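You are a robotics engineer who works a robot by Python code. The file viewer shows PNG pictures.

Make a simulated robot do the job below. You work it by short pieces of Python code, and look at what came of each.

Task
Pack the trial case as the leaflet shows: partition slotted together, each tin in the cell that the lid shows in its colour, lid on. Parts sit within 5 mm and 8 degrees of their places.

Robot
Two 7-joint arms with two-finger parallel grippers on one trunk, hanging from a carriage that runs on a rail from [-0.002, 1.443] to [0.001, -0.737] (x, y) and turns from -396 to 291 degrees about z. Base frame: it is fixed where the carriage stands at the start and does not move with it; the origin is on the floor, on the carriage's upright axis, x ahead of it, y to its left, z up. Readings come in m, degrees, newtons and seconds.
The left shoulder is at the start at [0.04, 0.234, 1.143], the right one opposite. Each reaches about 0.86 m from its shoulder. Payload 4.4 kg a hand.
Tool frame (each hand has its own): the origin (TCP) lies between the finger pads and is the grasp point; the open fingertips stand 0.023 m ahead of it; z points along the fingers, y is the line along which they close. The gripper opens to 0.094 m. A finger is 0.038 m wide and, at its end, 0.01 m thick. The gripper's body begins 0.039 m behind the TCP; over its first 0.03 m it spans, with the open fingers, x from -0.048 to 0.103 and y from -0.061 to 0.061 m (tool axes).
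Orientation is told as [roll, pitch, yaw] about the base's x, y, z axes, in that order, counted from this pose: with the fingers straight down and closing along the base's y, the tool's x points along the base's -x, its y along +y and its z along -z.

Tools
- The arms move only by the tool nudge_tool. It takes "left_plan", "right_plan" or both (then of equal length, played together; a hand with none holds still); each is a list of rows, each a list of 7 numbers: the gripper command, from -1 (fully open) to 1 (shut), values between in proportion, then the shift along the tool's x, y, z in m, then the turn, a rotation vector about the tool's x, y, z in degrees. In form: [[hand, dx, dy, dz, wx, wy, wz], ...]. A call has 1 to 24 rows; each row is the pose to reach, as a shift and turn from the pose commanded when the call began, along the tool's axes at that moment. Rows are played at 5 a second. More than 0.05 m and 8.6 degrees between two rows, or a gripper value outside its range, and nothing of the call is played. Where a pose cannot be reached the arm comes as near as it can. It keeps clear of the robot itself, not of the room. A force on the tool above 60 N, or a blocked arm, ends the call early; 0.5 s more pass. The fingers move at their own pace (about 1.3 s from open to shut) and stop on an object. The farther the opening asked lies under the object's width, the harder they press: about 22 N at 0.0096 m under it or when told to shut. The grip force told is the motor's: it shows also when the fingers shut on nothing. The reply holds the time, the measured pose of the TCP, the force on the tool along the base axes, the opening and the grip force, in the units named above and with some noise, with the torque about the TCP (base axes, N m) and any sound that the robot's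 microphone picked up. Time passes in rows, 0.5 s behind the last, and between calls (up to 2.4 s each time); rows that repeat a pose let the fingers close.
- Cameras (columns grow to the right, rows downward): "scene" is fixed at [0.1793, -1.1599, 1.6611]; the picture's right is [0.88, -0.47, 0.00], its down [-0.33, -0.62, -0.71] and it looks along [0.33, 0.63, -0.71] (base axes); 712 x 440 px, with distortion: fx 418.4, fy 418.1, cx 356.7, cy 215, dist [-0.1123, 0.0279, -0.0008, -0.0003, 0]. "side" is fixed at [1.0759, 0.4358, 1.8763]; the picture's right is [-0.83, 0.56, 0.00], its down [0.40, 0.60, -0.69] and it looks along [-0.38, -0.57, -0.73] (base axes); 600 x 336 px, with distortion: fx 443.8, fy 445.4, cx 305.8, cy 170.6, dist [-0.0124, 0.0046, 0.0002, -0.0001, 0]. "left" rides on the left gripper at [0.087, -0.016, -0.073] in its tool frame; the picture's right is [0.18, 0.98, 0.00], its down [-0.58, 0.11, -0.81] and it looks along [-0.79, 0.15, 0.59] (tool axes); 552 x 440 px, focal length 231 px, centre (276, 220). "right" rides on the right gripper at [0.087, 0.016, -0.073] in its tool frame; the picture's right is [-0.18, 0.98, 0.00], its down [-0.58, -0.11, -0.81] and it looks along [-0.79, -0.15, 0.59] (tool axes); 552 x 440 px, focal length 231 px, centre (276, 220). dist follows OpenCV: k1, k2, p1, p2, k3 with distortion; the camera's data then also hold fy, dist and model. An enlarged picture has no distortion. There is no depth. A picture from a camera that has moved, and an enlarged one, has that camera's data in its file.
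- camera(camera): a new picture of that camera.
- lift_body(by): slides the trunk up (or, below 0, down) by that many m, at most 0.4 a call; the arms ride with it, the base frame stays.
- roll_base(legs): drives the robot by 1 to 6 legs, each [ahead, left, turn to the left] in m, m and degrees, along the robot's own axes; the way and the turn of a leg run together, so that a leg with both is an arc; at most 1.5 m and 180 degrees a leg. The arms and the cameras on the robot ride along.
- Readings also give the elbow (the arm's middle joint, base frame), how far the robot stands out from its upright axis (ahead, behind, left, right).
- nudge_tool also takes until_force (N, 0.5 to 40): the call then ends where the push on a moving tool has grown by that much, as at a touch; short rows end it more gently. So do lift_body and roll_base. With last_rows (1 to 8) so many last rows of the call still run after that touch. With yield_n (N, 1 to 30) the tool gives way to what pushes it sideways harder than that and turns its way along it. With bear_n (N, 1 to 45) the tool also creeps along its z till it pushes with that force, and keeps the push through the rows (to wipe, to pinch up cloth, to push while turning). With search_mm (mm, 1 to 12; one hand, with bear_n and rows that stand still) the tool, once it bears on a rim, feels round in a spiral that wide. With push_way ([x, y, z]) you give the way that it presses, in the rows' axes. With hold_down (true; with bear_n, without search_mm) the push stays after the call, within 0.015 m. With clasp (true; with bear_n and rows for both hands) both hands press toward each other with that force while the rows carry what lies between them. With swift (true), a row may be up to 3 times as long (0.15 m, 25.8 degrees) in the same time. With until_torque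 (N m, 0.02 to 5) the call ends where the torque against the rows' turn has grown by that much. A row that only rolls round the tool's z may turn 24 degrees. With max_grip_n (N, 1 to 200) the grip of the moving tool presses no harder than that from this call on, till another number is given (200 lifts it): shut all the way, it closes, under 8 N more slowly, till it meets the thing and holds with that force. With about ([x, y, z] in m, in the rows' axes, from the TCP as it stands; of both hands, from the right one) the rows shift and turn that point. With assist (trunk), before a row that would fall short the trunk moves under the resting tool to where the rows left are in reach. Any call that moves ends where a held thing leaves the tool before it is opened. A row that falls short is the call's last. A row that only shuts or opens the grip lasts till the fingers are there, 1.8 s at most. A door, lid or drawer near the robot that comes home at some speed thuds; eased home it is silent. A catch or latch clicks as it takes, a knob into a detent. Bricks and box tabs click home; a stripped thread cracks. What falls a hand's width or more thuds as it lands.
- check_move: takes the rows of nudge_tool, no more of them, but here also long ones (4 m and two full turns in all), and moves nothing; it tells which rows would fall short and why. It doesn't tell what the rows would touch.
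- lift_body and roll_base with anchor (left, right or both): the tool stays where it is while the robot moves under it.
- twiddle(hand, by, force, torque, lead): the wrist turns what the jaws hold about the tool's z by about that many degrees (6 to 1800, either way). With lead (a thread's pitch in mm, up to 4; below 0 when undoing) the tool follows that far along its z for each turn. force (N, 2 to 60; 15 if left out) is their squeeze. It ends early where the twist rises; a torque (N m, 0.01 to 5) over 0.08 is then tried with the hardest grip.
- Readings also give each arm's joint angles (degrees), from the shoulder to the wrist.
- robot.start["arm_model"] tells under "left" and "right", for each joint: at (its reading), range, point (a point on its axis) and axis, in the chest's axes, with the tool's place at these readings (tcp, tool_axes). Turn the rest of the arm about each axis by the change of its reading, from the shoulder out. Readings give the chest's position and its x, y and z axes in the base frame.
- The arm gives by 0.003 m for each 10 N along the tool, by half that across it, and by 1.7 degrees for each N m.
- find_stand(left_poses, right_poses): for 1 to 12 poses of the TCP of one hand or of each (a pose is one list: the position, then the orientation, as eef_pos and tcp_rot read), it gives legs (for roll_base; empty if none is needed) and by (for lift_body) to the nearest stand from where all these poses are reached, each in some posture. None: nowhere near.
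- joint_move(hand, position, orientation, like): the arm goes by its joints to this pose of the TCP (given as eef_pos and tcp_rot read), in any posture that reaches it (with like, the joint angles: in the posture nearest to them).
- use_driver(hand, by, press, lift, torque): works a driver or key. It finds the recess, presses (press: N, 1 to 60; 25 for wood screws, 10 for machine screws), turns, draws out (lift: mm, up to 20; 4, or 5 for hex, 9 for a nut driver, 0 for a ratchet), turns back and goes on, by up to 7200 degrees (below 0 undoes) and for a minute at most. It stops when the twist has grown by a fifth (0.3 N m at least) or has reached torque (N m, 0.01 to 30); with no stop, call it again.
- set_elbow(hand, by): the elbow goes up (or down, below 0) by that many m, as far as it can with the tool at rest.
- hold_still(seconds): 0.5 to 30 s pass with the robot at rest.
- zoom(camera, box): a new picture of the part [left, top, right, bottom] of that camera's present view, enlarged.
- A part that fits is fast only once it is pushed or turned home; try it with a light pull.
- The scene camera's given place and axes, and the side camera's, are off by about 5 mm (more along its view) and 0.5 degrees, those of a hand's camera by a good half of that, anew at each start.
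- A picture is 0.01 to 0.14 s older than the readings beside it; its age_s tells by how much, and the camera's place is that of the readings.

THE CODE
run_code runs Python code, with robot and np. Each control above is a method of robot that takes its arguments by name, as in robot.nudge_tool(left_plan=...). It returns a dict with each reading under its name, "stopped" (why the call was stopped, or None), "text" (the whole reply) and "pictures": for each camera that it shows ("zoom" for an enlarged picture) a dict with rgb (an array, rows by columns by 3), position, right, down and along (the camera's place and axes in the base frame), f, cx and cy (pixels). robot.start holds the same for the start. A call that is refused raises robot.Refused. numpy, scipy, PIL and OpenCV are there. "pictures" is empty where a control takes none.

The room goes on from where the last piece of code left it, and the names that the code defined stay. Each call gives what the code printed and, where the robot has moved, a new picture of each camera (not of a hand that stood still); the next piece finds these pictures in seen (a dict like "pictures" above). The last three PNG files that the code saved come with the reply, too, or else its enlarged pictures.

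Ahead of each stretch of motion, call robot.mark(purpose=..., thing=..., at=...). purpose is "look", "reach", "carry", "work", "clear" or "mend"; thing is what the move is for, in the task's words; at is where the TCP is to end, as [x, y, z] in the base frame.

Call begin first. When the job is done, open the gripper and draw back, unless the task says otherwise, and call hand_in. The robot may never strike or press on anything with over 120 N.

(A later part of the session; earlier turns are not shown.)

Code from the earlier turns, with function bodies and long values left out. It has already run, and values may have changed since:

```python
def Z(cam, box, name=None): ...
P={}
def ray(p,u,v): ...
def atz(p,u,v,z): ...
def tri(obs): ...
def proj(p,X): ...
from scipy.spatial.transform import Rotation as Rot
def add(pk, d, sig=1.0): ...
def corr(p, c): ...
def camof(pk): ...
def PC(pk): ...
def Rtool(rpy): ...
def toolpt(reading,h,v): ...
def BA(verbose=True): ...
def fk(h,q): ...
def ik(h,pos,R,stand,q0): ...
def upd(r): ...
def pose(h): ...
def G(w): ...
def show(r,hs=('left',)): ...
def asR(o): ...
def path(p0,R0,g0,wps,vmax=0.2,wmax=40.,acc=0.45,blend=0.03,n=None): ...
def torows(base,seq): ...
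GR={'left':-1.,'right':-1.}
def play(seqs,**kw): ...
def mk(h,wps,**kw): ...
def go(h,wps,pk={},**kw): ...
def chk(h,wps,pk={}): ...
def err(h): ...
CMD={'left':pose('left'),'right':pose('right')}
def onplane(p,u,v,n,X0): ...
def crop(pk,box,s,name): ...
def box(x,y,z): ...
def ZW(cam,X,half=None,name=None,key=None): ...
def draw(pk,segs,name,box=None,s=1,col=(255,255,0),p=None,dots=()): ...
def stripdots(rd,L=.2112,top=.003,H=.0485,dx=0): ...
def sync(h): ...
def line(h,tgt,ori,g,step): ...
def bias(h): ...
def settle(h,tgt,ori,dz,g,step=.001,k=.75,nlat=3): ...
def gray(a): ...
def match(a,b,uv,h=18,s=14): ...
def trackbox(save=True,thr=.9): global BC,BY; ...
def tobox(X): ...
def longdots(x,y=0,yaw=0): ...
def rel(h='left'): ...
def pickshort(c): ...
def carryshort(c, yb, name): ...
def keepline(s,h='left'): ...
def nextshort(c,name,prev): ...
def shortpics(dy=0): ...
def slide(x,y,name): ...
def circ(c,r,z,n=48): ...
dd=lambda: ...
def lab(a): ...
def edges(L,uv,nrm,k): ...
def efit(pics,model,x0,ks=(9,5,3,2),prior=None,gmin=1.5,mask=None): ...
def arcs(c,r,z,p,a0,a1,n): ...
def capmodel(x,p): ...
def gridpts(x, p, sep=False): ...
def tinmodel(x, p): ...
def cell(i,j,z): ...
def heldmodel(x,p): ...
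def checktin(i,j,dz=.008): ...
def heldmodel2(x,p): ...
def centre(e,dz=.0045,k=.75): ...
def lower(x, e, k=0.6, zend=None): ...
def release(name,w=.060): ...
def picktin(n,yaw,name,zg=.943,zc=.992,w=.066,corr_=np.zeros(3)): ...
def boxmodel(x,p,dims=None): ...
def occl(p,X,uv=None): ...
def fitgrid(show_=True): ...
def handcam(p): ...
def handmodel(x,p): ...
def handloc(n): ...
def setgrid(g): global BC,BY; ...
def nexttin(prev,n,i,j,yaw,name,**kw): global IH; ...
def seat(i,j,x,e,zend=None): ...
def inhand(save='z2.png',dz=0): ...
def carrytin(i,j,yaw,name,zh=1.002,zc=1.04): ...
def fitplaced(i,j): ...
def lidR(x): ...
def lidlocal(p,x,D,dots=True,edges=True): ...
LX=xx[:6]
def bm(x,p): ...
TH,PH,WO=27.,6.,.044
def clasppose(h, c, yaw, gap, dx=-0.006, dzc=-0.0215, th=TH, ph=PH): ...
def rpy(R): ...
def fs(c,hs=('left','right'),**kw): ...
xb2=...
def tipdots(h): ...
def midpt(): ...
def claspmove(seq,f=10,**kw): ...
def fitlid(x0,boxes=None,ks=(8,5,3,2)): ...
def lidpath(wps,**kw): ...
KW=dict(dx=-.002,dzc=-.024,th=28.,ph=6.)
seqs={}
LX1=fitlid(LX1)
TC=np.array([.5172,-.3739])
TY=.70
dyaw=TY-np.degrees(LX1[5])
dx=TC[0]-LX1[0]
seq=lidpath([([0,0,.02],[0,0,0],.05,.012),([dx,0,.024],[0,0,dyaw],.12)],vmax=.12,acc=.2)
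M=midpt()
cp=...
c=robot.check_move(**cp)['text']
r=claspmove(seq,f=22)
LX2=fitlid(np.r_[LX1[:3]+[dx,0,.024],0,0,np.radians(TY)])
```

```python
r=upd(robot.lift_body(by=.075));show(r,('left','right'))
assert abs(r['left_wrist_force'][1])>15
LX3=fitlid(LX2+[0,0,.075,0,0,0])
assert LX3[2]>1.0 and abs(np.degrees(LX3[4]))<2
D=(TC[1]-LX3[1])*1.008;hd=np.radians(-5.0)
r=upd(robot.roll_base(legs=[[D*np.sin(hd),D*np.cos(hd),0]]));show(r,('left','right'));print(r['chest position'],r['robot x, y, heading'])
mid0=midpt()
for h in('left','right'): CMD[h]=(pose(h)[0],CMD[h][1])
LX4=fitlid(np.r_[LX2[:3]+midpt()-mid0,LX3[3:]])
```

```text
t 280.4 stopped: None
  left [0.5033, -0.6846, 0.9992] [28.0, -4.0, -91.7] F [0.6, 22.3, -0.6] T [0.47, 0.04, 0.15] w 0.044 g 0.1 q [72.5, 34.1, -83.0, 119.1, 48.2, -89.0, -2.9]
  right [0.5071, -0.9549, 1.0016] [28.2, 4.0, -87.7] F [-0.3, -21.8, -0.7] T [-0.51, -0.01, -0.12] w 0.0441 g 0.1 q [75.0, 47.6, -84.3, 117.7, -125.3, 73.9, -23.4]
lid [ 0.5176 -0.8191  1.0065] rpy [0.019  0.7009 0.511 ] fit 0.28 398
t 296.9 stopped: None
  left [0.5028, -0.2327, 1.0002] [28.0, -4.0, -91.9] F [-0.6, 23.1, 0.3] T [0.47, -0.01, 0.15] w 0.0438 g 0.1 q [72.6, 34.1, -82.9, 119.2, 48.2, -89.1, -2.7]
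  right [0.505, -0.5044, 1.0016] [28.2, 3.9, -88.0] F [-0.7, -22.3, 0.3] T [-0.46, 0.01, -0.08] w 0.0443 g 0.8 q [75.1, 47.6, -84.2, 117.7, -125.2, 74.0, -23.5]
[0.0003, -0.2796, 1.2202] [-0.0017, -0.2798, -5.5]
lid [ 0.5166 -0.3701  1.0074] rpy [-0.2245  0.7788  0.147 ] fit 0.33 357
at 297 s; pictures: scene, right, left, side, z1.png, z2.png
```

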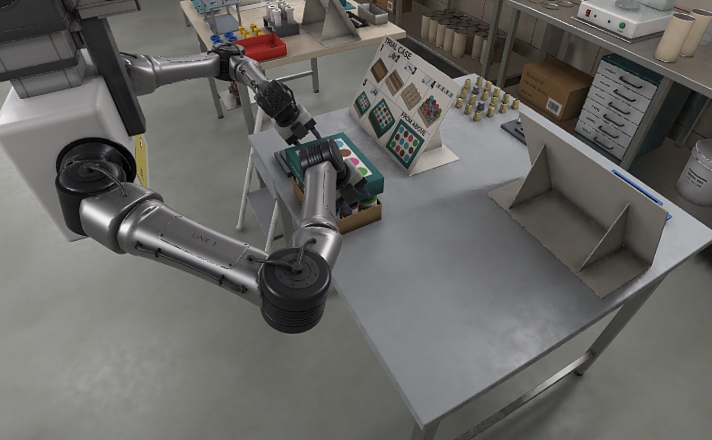

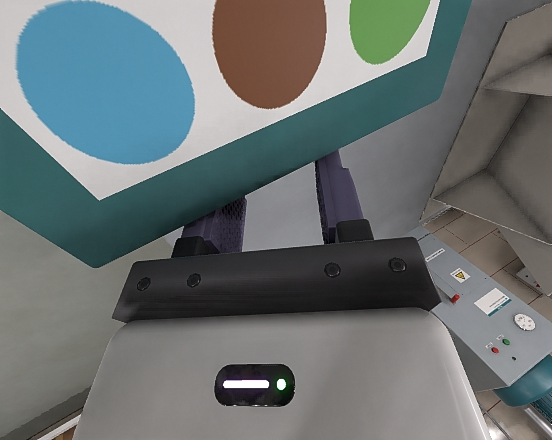

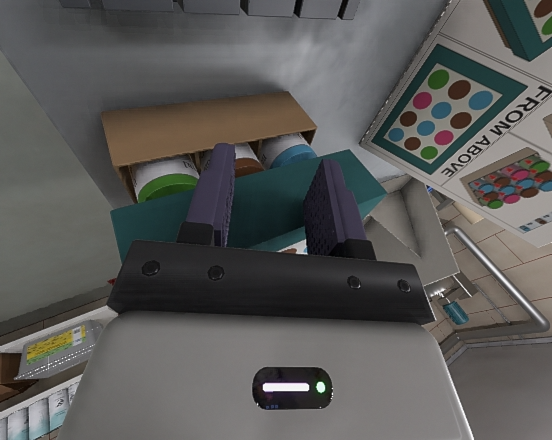

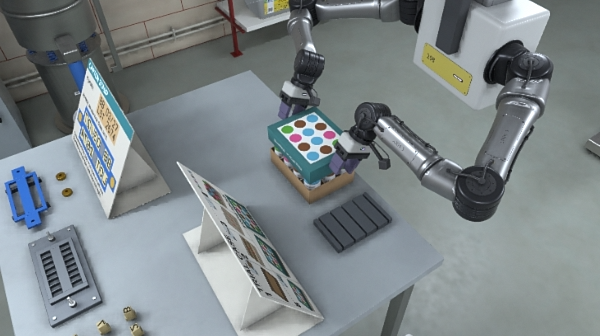

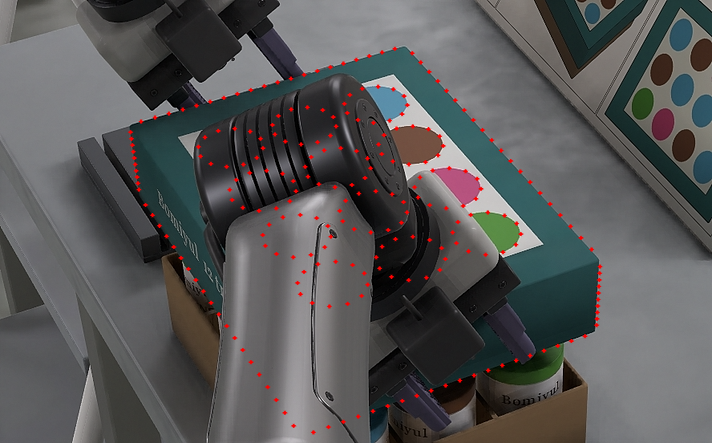

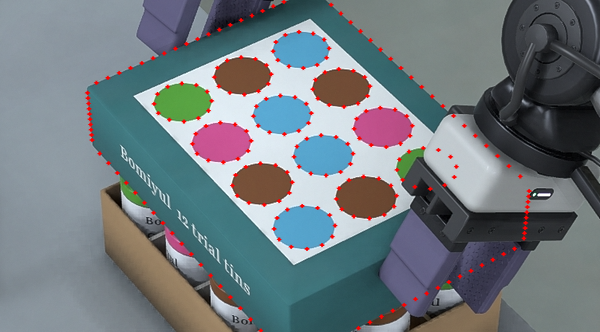

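```python
def lidstep(x,ztop,k=1.):
    Q=Rot.from_rotvec(k*(Rot.from_euler('z',TY,degrees=True)*Rot.from_matrix(lidR(x)).inv()).as_rotvec());M=midpt()
    tg=np.r_[x[:2]+k*(TC-x[:2]),ztop]
    return tg-(M+Q.apply(x[:3]-M)),np.degrees(Q.as_rotvec())
d,w=lidstep(LX4,.9935);d2,w2=lidstep(LX4,.9735);print(d,w)
r=claspmove(lidpath([(d,w,.03,.004),(d2,w2,.025)],vmax=.03,acc=.1),f=22)
LX5=fitlid(np.r_[TC,.9735,0,0,np.radians(TY)],ks=(6,4,3,2))
def liderr(x):
    R=lidR(x);cs=[x[:3]+R@[a*.0847,b*.1118,-.0495] for a in(-1,1) for b in(-1,1)]
    Rz=Rot.from_euler('z',TY,degrees=True).as_matrix()
    print('rim corners vs tray (mm):',[np.round((Rz.T@(c-np.r_[TC,.918]))*1000-[a*84.7,b*111.8,0],1).tolist() for c,(a,b) in zip(cs,[(-1,-1),(-1,1),(1,-1),(1,1)])])
liderr(LX5);Z('left',[70,70,410,270],'z3.png')
```

```text
[ 0.0007 -0.0039 -0.014 ] [ 0.2303 -0.7771  0.5514]
t 298.9 stopped: None
  left [0.5031, -0.2381, 0.9664] [28.7, -4.0, -91.5] F [0.0, 21.9, -0.6] T [0.44, -0.01, 0.19] w 0.0438 g 0.0 q [69.3, 33.3, -85.0, 117.6, 43.2, -86.9, -1.6]
  right [0.5068, -0.5078, 0.9684] [28.6, 4.2, -87.2] F [-0.1, -20.6, -0.1] T [-0.45, 0.02, -0.15] w 0.0443 g 0.4 q [71.5, 47.7, -85.5, 115.7, -129.0, 70.0, -24.4]
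  | left joints allow a turn about the tool's z of: [210.0, -240.0]
  | right joints allow a turn about the tool's z of: [250.0, -180.0]
[]
meas-cmd mm [ 0.8801 -1.5224 -0.2823] deg [1.0433 0.1719 0.264 ]
meas-cmd mm [-0.2229  0.4475  1.3622] deg [-1.2922  0.247  -1.1864]
lid [ 0.5169 -0.3738  0.9728] rpy [-0.1803  0.2723  0.7178] fit 0.29 359
rim corners vs tray (mm): [[-0.5, -0.0, 6.1], [-0.6, -0.0, 5.4], [-0.5, 0.0, 5.3], [-0.6, 0.0, 4.6]]
at 299 s; pictures: scene, right, left, side, z1.png, z2.png, z3.png
```

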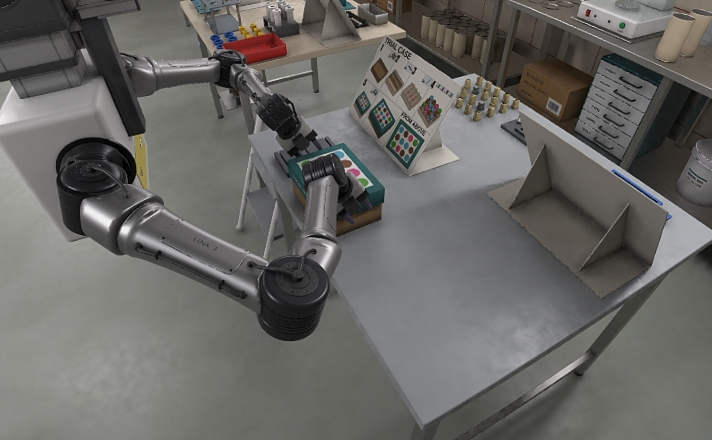

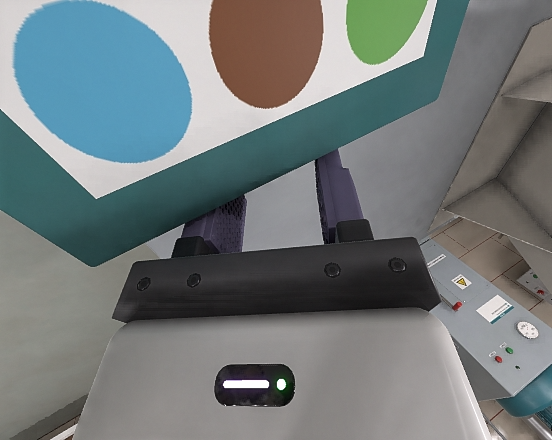

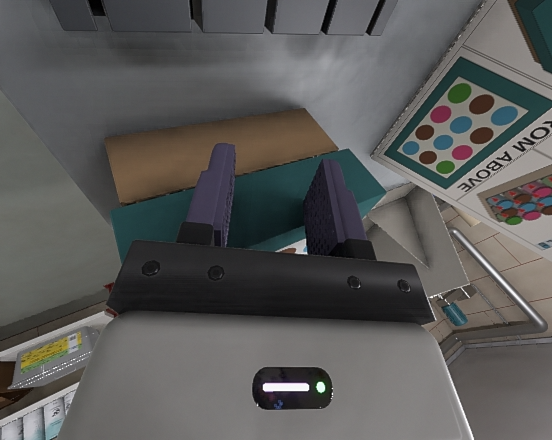

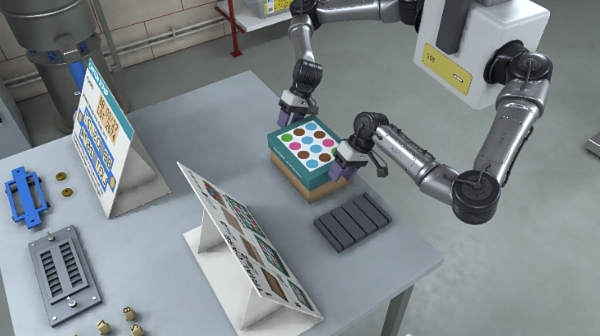

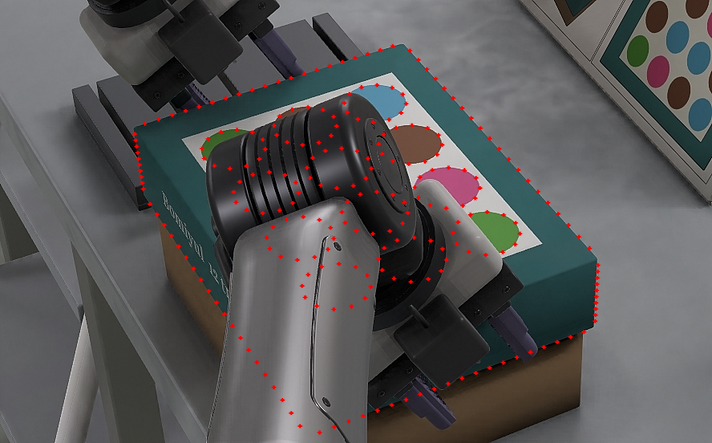

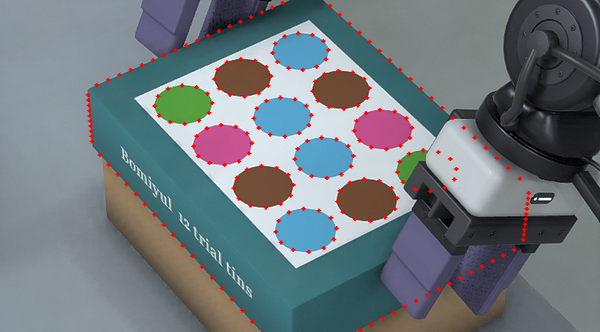

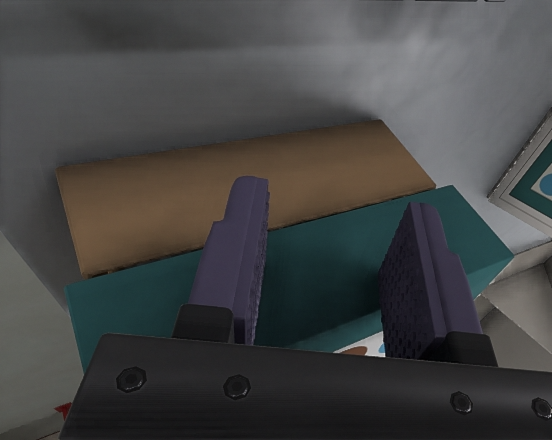

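```python
robot.mark(purpose='work',thing='lid',at=(pose('left')[0]-[0,0,.031]).tolist())
z0=[pose(h)[0][2] for h in('left','right')]
r=upd(robot.lift_body(by=-.036,until_force=4));show(r,('left','right'));print([pose(h)[0][2]-z for h,z in zip(('left','right'),z0)])
dz=np.mean([pose(h)[0][2]-z for h,z in zip(('left','right'),z0)])
LX6=fitlid(LX5+[0,0,dz,0,0,0],ks=(6,4,3,2));liderr(LX6);Z('left',[70,70,410,270],'z3.png')
```

```text
t 301.6 stopped: the force on the tool changed by as much as was asked; the commanded pose is now the measured one
  left [0.5031, -0.2374, 0.9346] [28.8, -3.8, -91.5] F [0.0, 3.3, 0.1] T [0.04, 0.0, 0.0] w 0.0438 g 0.1 q [69.8, 33.3, -85.2, 117.7, 43.4, -87.3, -1.5]
  right [0.5073, -0.5082, 0.9383] [28.6, 3.9, -87.2] F [0.7, -2.8, 0.3] T [-0.06, 0.03, -0.02] w 0.0443 g 0.1 q [71.8, 47.7, -85.3, 115.9, -128.8, 70.7, -24.4]
  | stopped: the force on the tool changed by as much as was asked; the commanded pose is now the measured one
[np.float64(-0.03180000000000005), np.float64(-0.030100000000000016)]
lid [ 0.5162 -0.3738  0.9432] rpy [ 0.0055 -0.028   0.7617] fit 0.26 371
rim corners vs tray (mm): [[-0.8, 0.0, -24.4], [-1.1, 0.0, -24.3], [-0.8, 0.2, -24.3], [-1.1, 0.2, -24.3]]
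at 302 s; pictures: scene, right, left, side, z1.png, z2.png, z3.png
```

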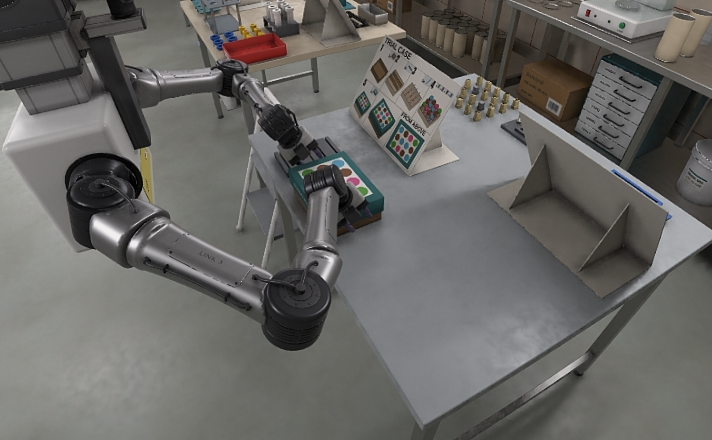

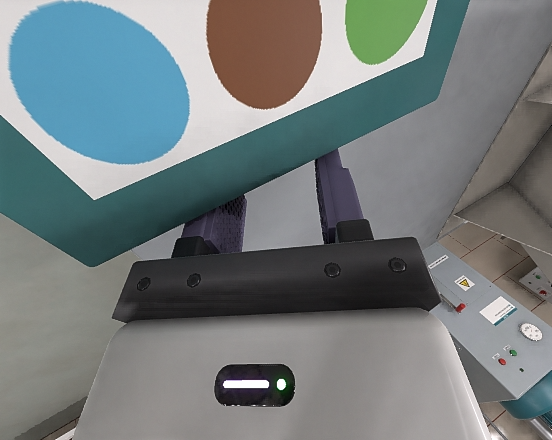

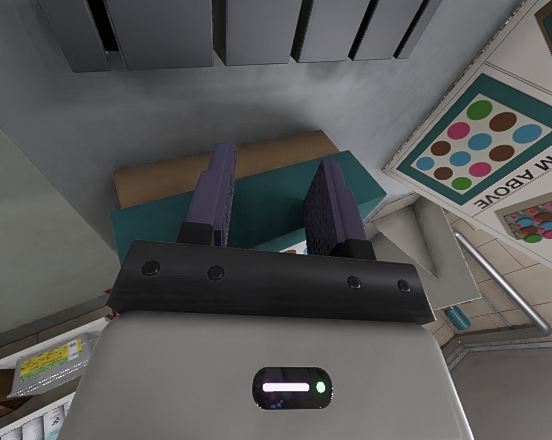

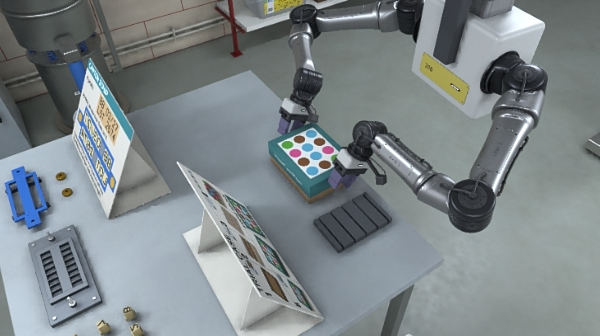

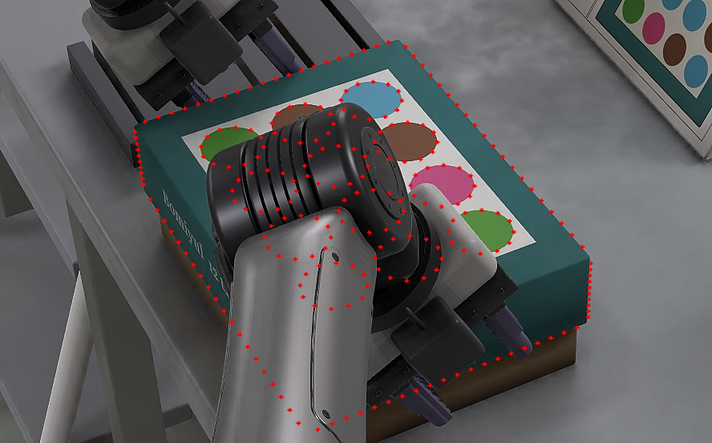

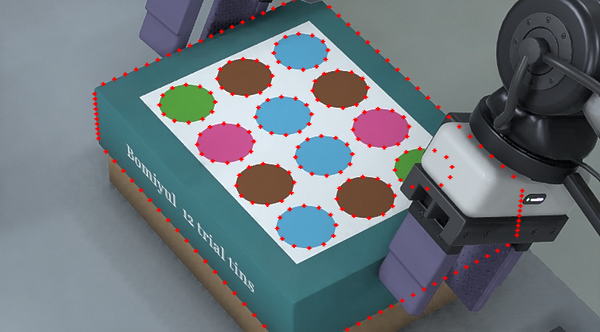

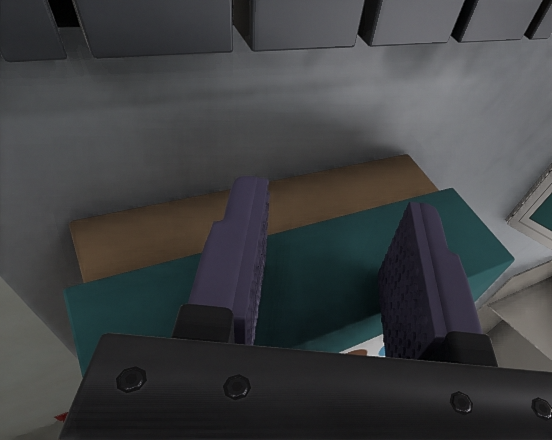

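```python
sync('left');sync('right')
seq=[(np.array([0,0,-z]),np.zeros(3)) for z in(0,0,.0008,.0016,.0024,.0032,.0036,.0036,.0036)]
r=claspmove(seq,f=22)
LX7=fitlid(LX6,ks=(4,3,2));liderr(LX7)
```

```text
t 303.6 stopped: None
  left [0.5044, -0.2387, 0.9305] [28.7, -2.9, -90.9] F [-0.5, 21.8, 2.3] T [0.42, 0.04, 0.08] w 0.0438 g 0.1 q [69.6, 32.7, -85.4, 117.0, 43.2, -88.1, -1.3]
  right [0.5092, -0.5091, 0.9355] [28.6, 2.9, -88.0] F [1.0, -23.1, 1.8] T [-0.43, 0.01, -0.06] w 0.0443 g 0.0 q [71.6, 47.1, -85.5, 115.6, -129.8, 71.7, -23.8]
  | left joints allow a turn about the tool's z of: [210.0, -240.0]
  | right joints allow a turn about the tool's z of: [240.0, -180.0]
[('left_mean force', [0.1, 21.25, 1.43]), ('right_mean force', [0.34, -21.54, 1.6])]
meas-cmd mm [ 1.3 -1.3 -0.5] deg [0.9019 0.081  0.5941]
meas-cmd mm [ 1.9 -0.9  0.8] deg [-0.9991 -0.0419 -0.8   ]
lid [ 0.517  -0.374   0.9432] rpy [-0.001  -0.0347  0.8   ] fit 0.3 368
rim corners vs tray (mm): [[0.0, -0.2, -24.4], [-0.4, -0.2, -24.4], [0.0, 0.1, -24.3], [-0.4, 0.1, -24.3]]
at 304 s; pictures: scene, right, left, side, z1.png, z2.png
```

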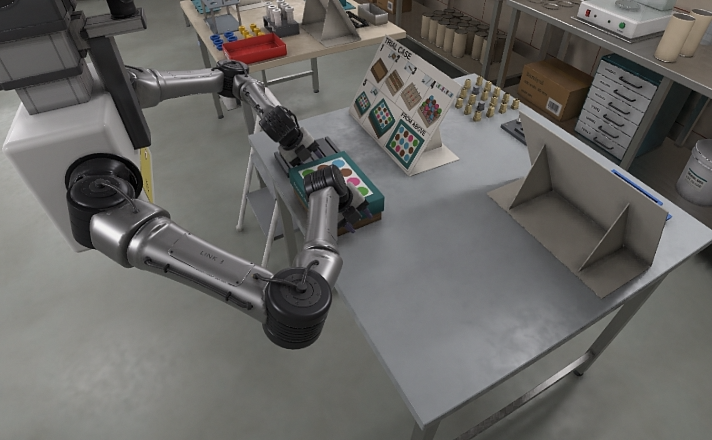

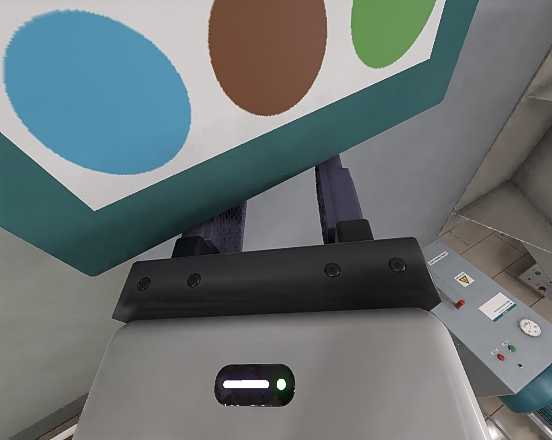

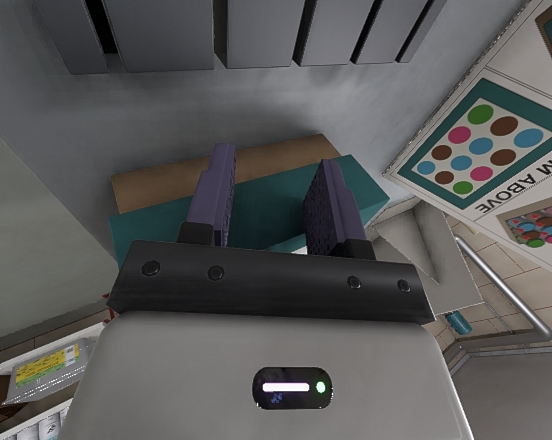

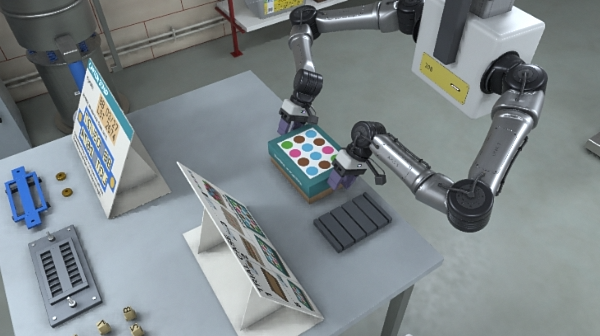

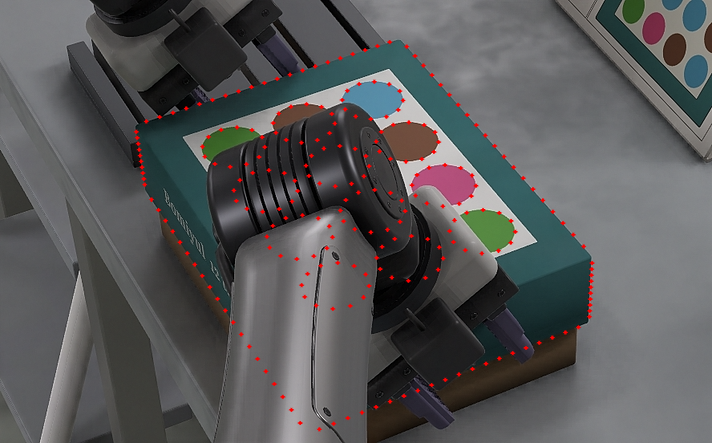

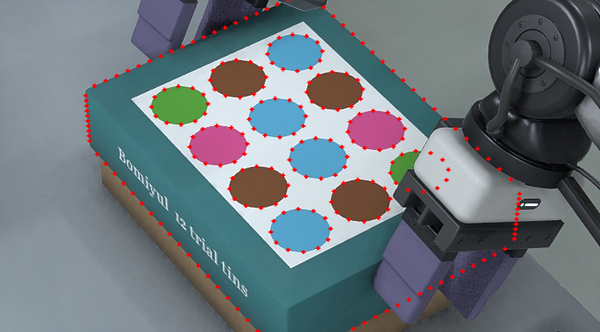

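```python
seqs={}
for h,s_ in(('left',1),('right',-1)):
    p,R=CMD[h]
    seqs[h]=mk(h,[(p+[0,s_*.016,.001],R,G(WO),.04,.007),(p+[-.01,s_*.03,.05],R,G(WO),.12,.02),(p+[-.04,s_*.07,.14],R,-1,.15)],n=12)
robot.mark(purpose='clear',thing='lid',at=seqs['left'][-1][0].tolist())
c=robot.check_move(**{h+'_plan':torows(CMD[h],s) for h,s in seqs.items()})['text'];print(c);assert 'every row' in c
r=play(seqs);show(r,('left','right'))
LX8=fitlid(LX7,ks=(4,3,2));liderr(LX8)
P['sd_end']=Z('side',[255,112,372,212]);P['sc_end']=Z('scene',[270,135,400,250])
def bm_low(x,p):
    X,T=boxmodel(x[:3],p,xb2[3:]);m=X[:,2]<.885;return X[m],T[m]
xb3,m,k=efit([PC('sd_end'),PC('sc_end')],bm_low,xb2[:3],ks=(3,2,2),prior=[.003,.003,.02],gmin=1.0);print('tray',xb3[:2],np.degrees(xb3[2]),m,k)
draw('sd_end',[],'z1.png');draw('sc_end',[],'z2.png');Z('left',[60,0,480,260],'z3.png')
```

```text
every row is in reach
t 306.3 stopped: None
  left [0.4611, -0.1746, 1.0719] [29.0, -4.2, -91.7] F [-1.1, -0.7, -0.2] T [0.03, 0.02, 0.03] w 0.0941 g 0.0 q [80.2, 43.5, -73.6, 132.5, 61.8, -97.6, -2.1]
  right [0.4664, -0.57, 1.0734] [28.7, 4.3, -87.1] F [0.8, -0.9, -0.9] T [0.01, 0.01, 0.01] w 0.0939 g 0.0 q [83.4, 60.6, -77.1, 125.5, -110.4, 78.4, -31.8]
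  | left joints allow a turn about the tool's z of: [180.0, -180.0]
  | right joints allow a turn about the tool's z of: [210.0, -140.0]
lid [ 0.5163 -0.3744  0.9433] rpy [-0.0454  0.0095  0.7296] fit 0.21 331
rim corners vs tray (mm): [[-0.9, -0.5, -24.1], [-1.0, -0.5, -24.3], [-0.9, -0.4, -24.2], [-1.0, -0.4, -24.3]]
tray [ 0.5174 -0.3739] 0.6267644827796393 0.20434676815950273 99
at 306 s; pictures: scene, right, left, side, z1.png, z2.png, z3.png
```

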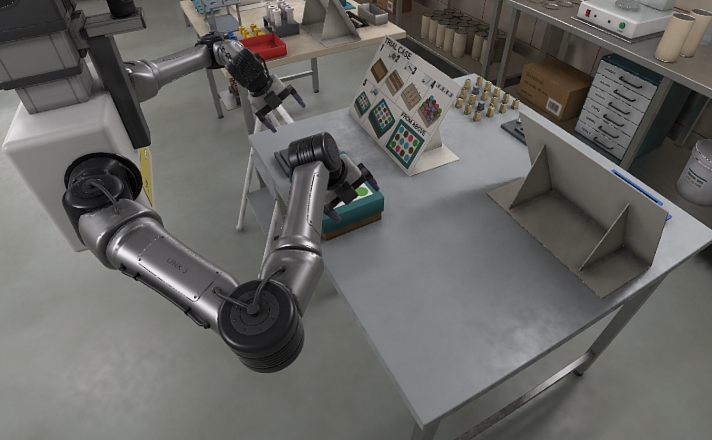

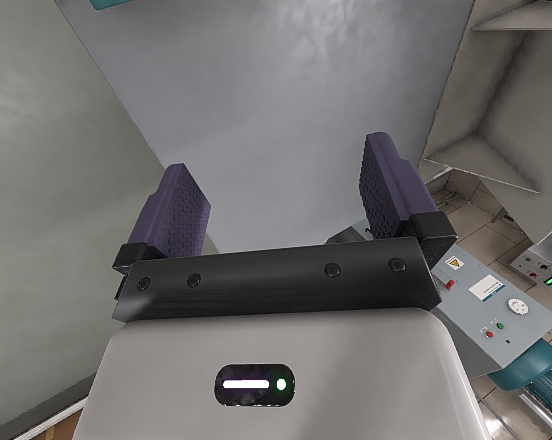

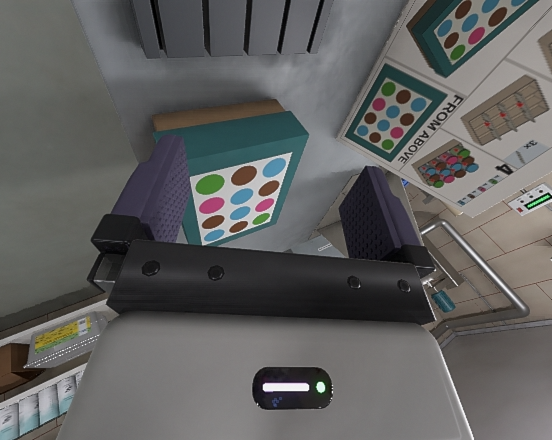

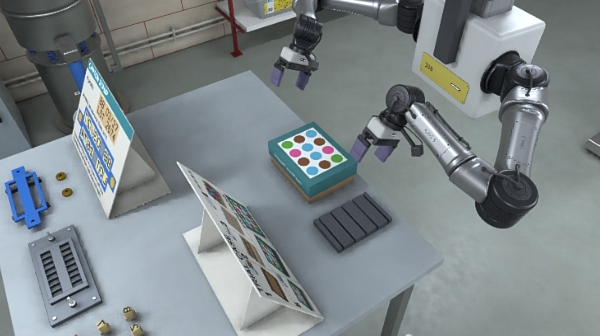

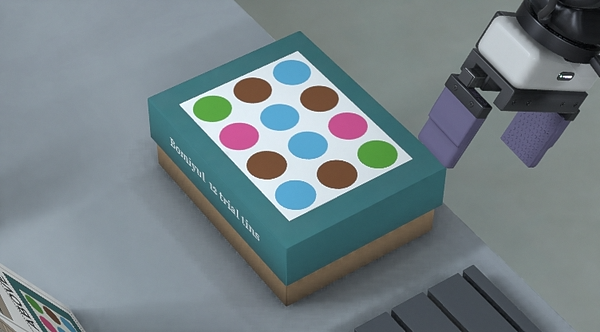

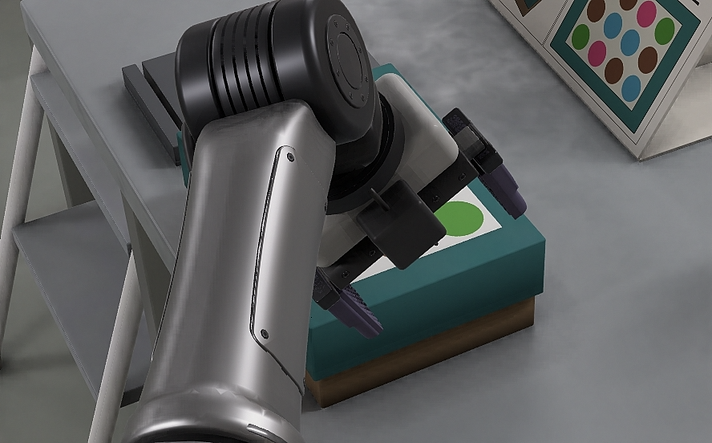

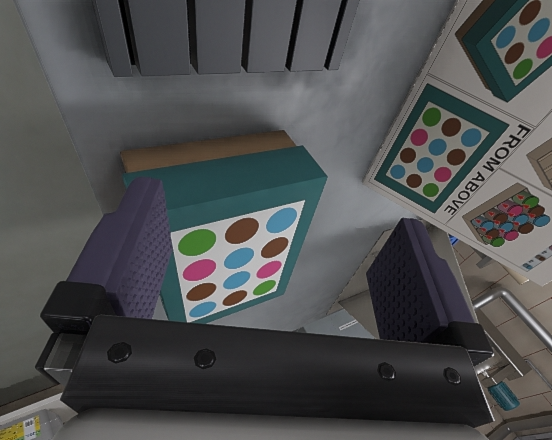

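Request:
hand_in()

```text
Handed in.
```

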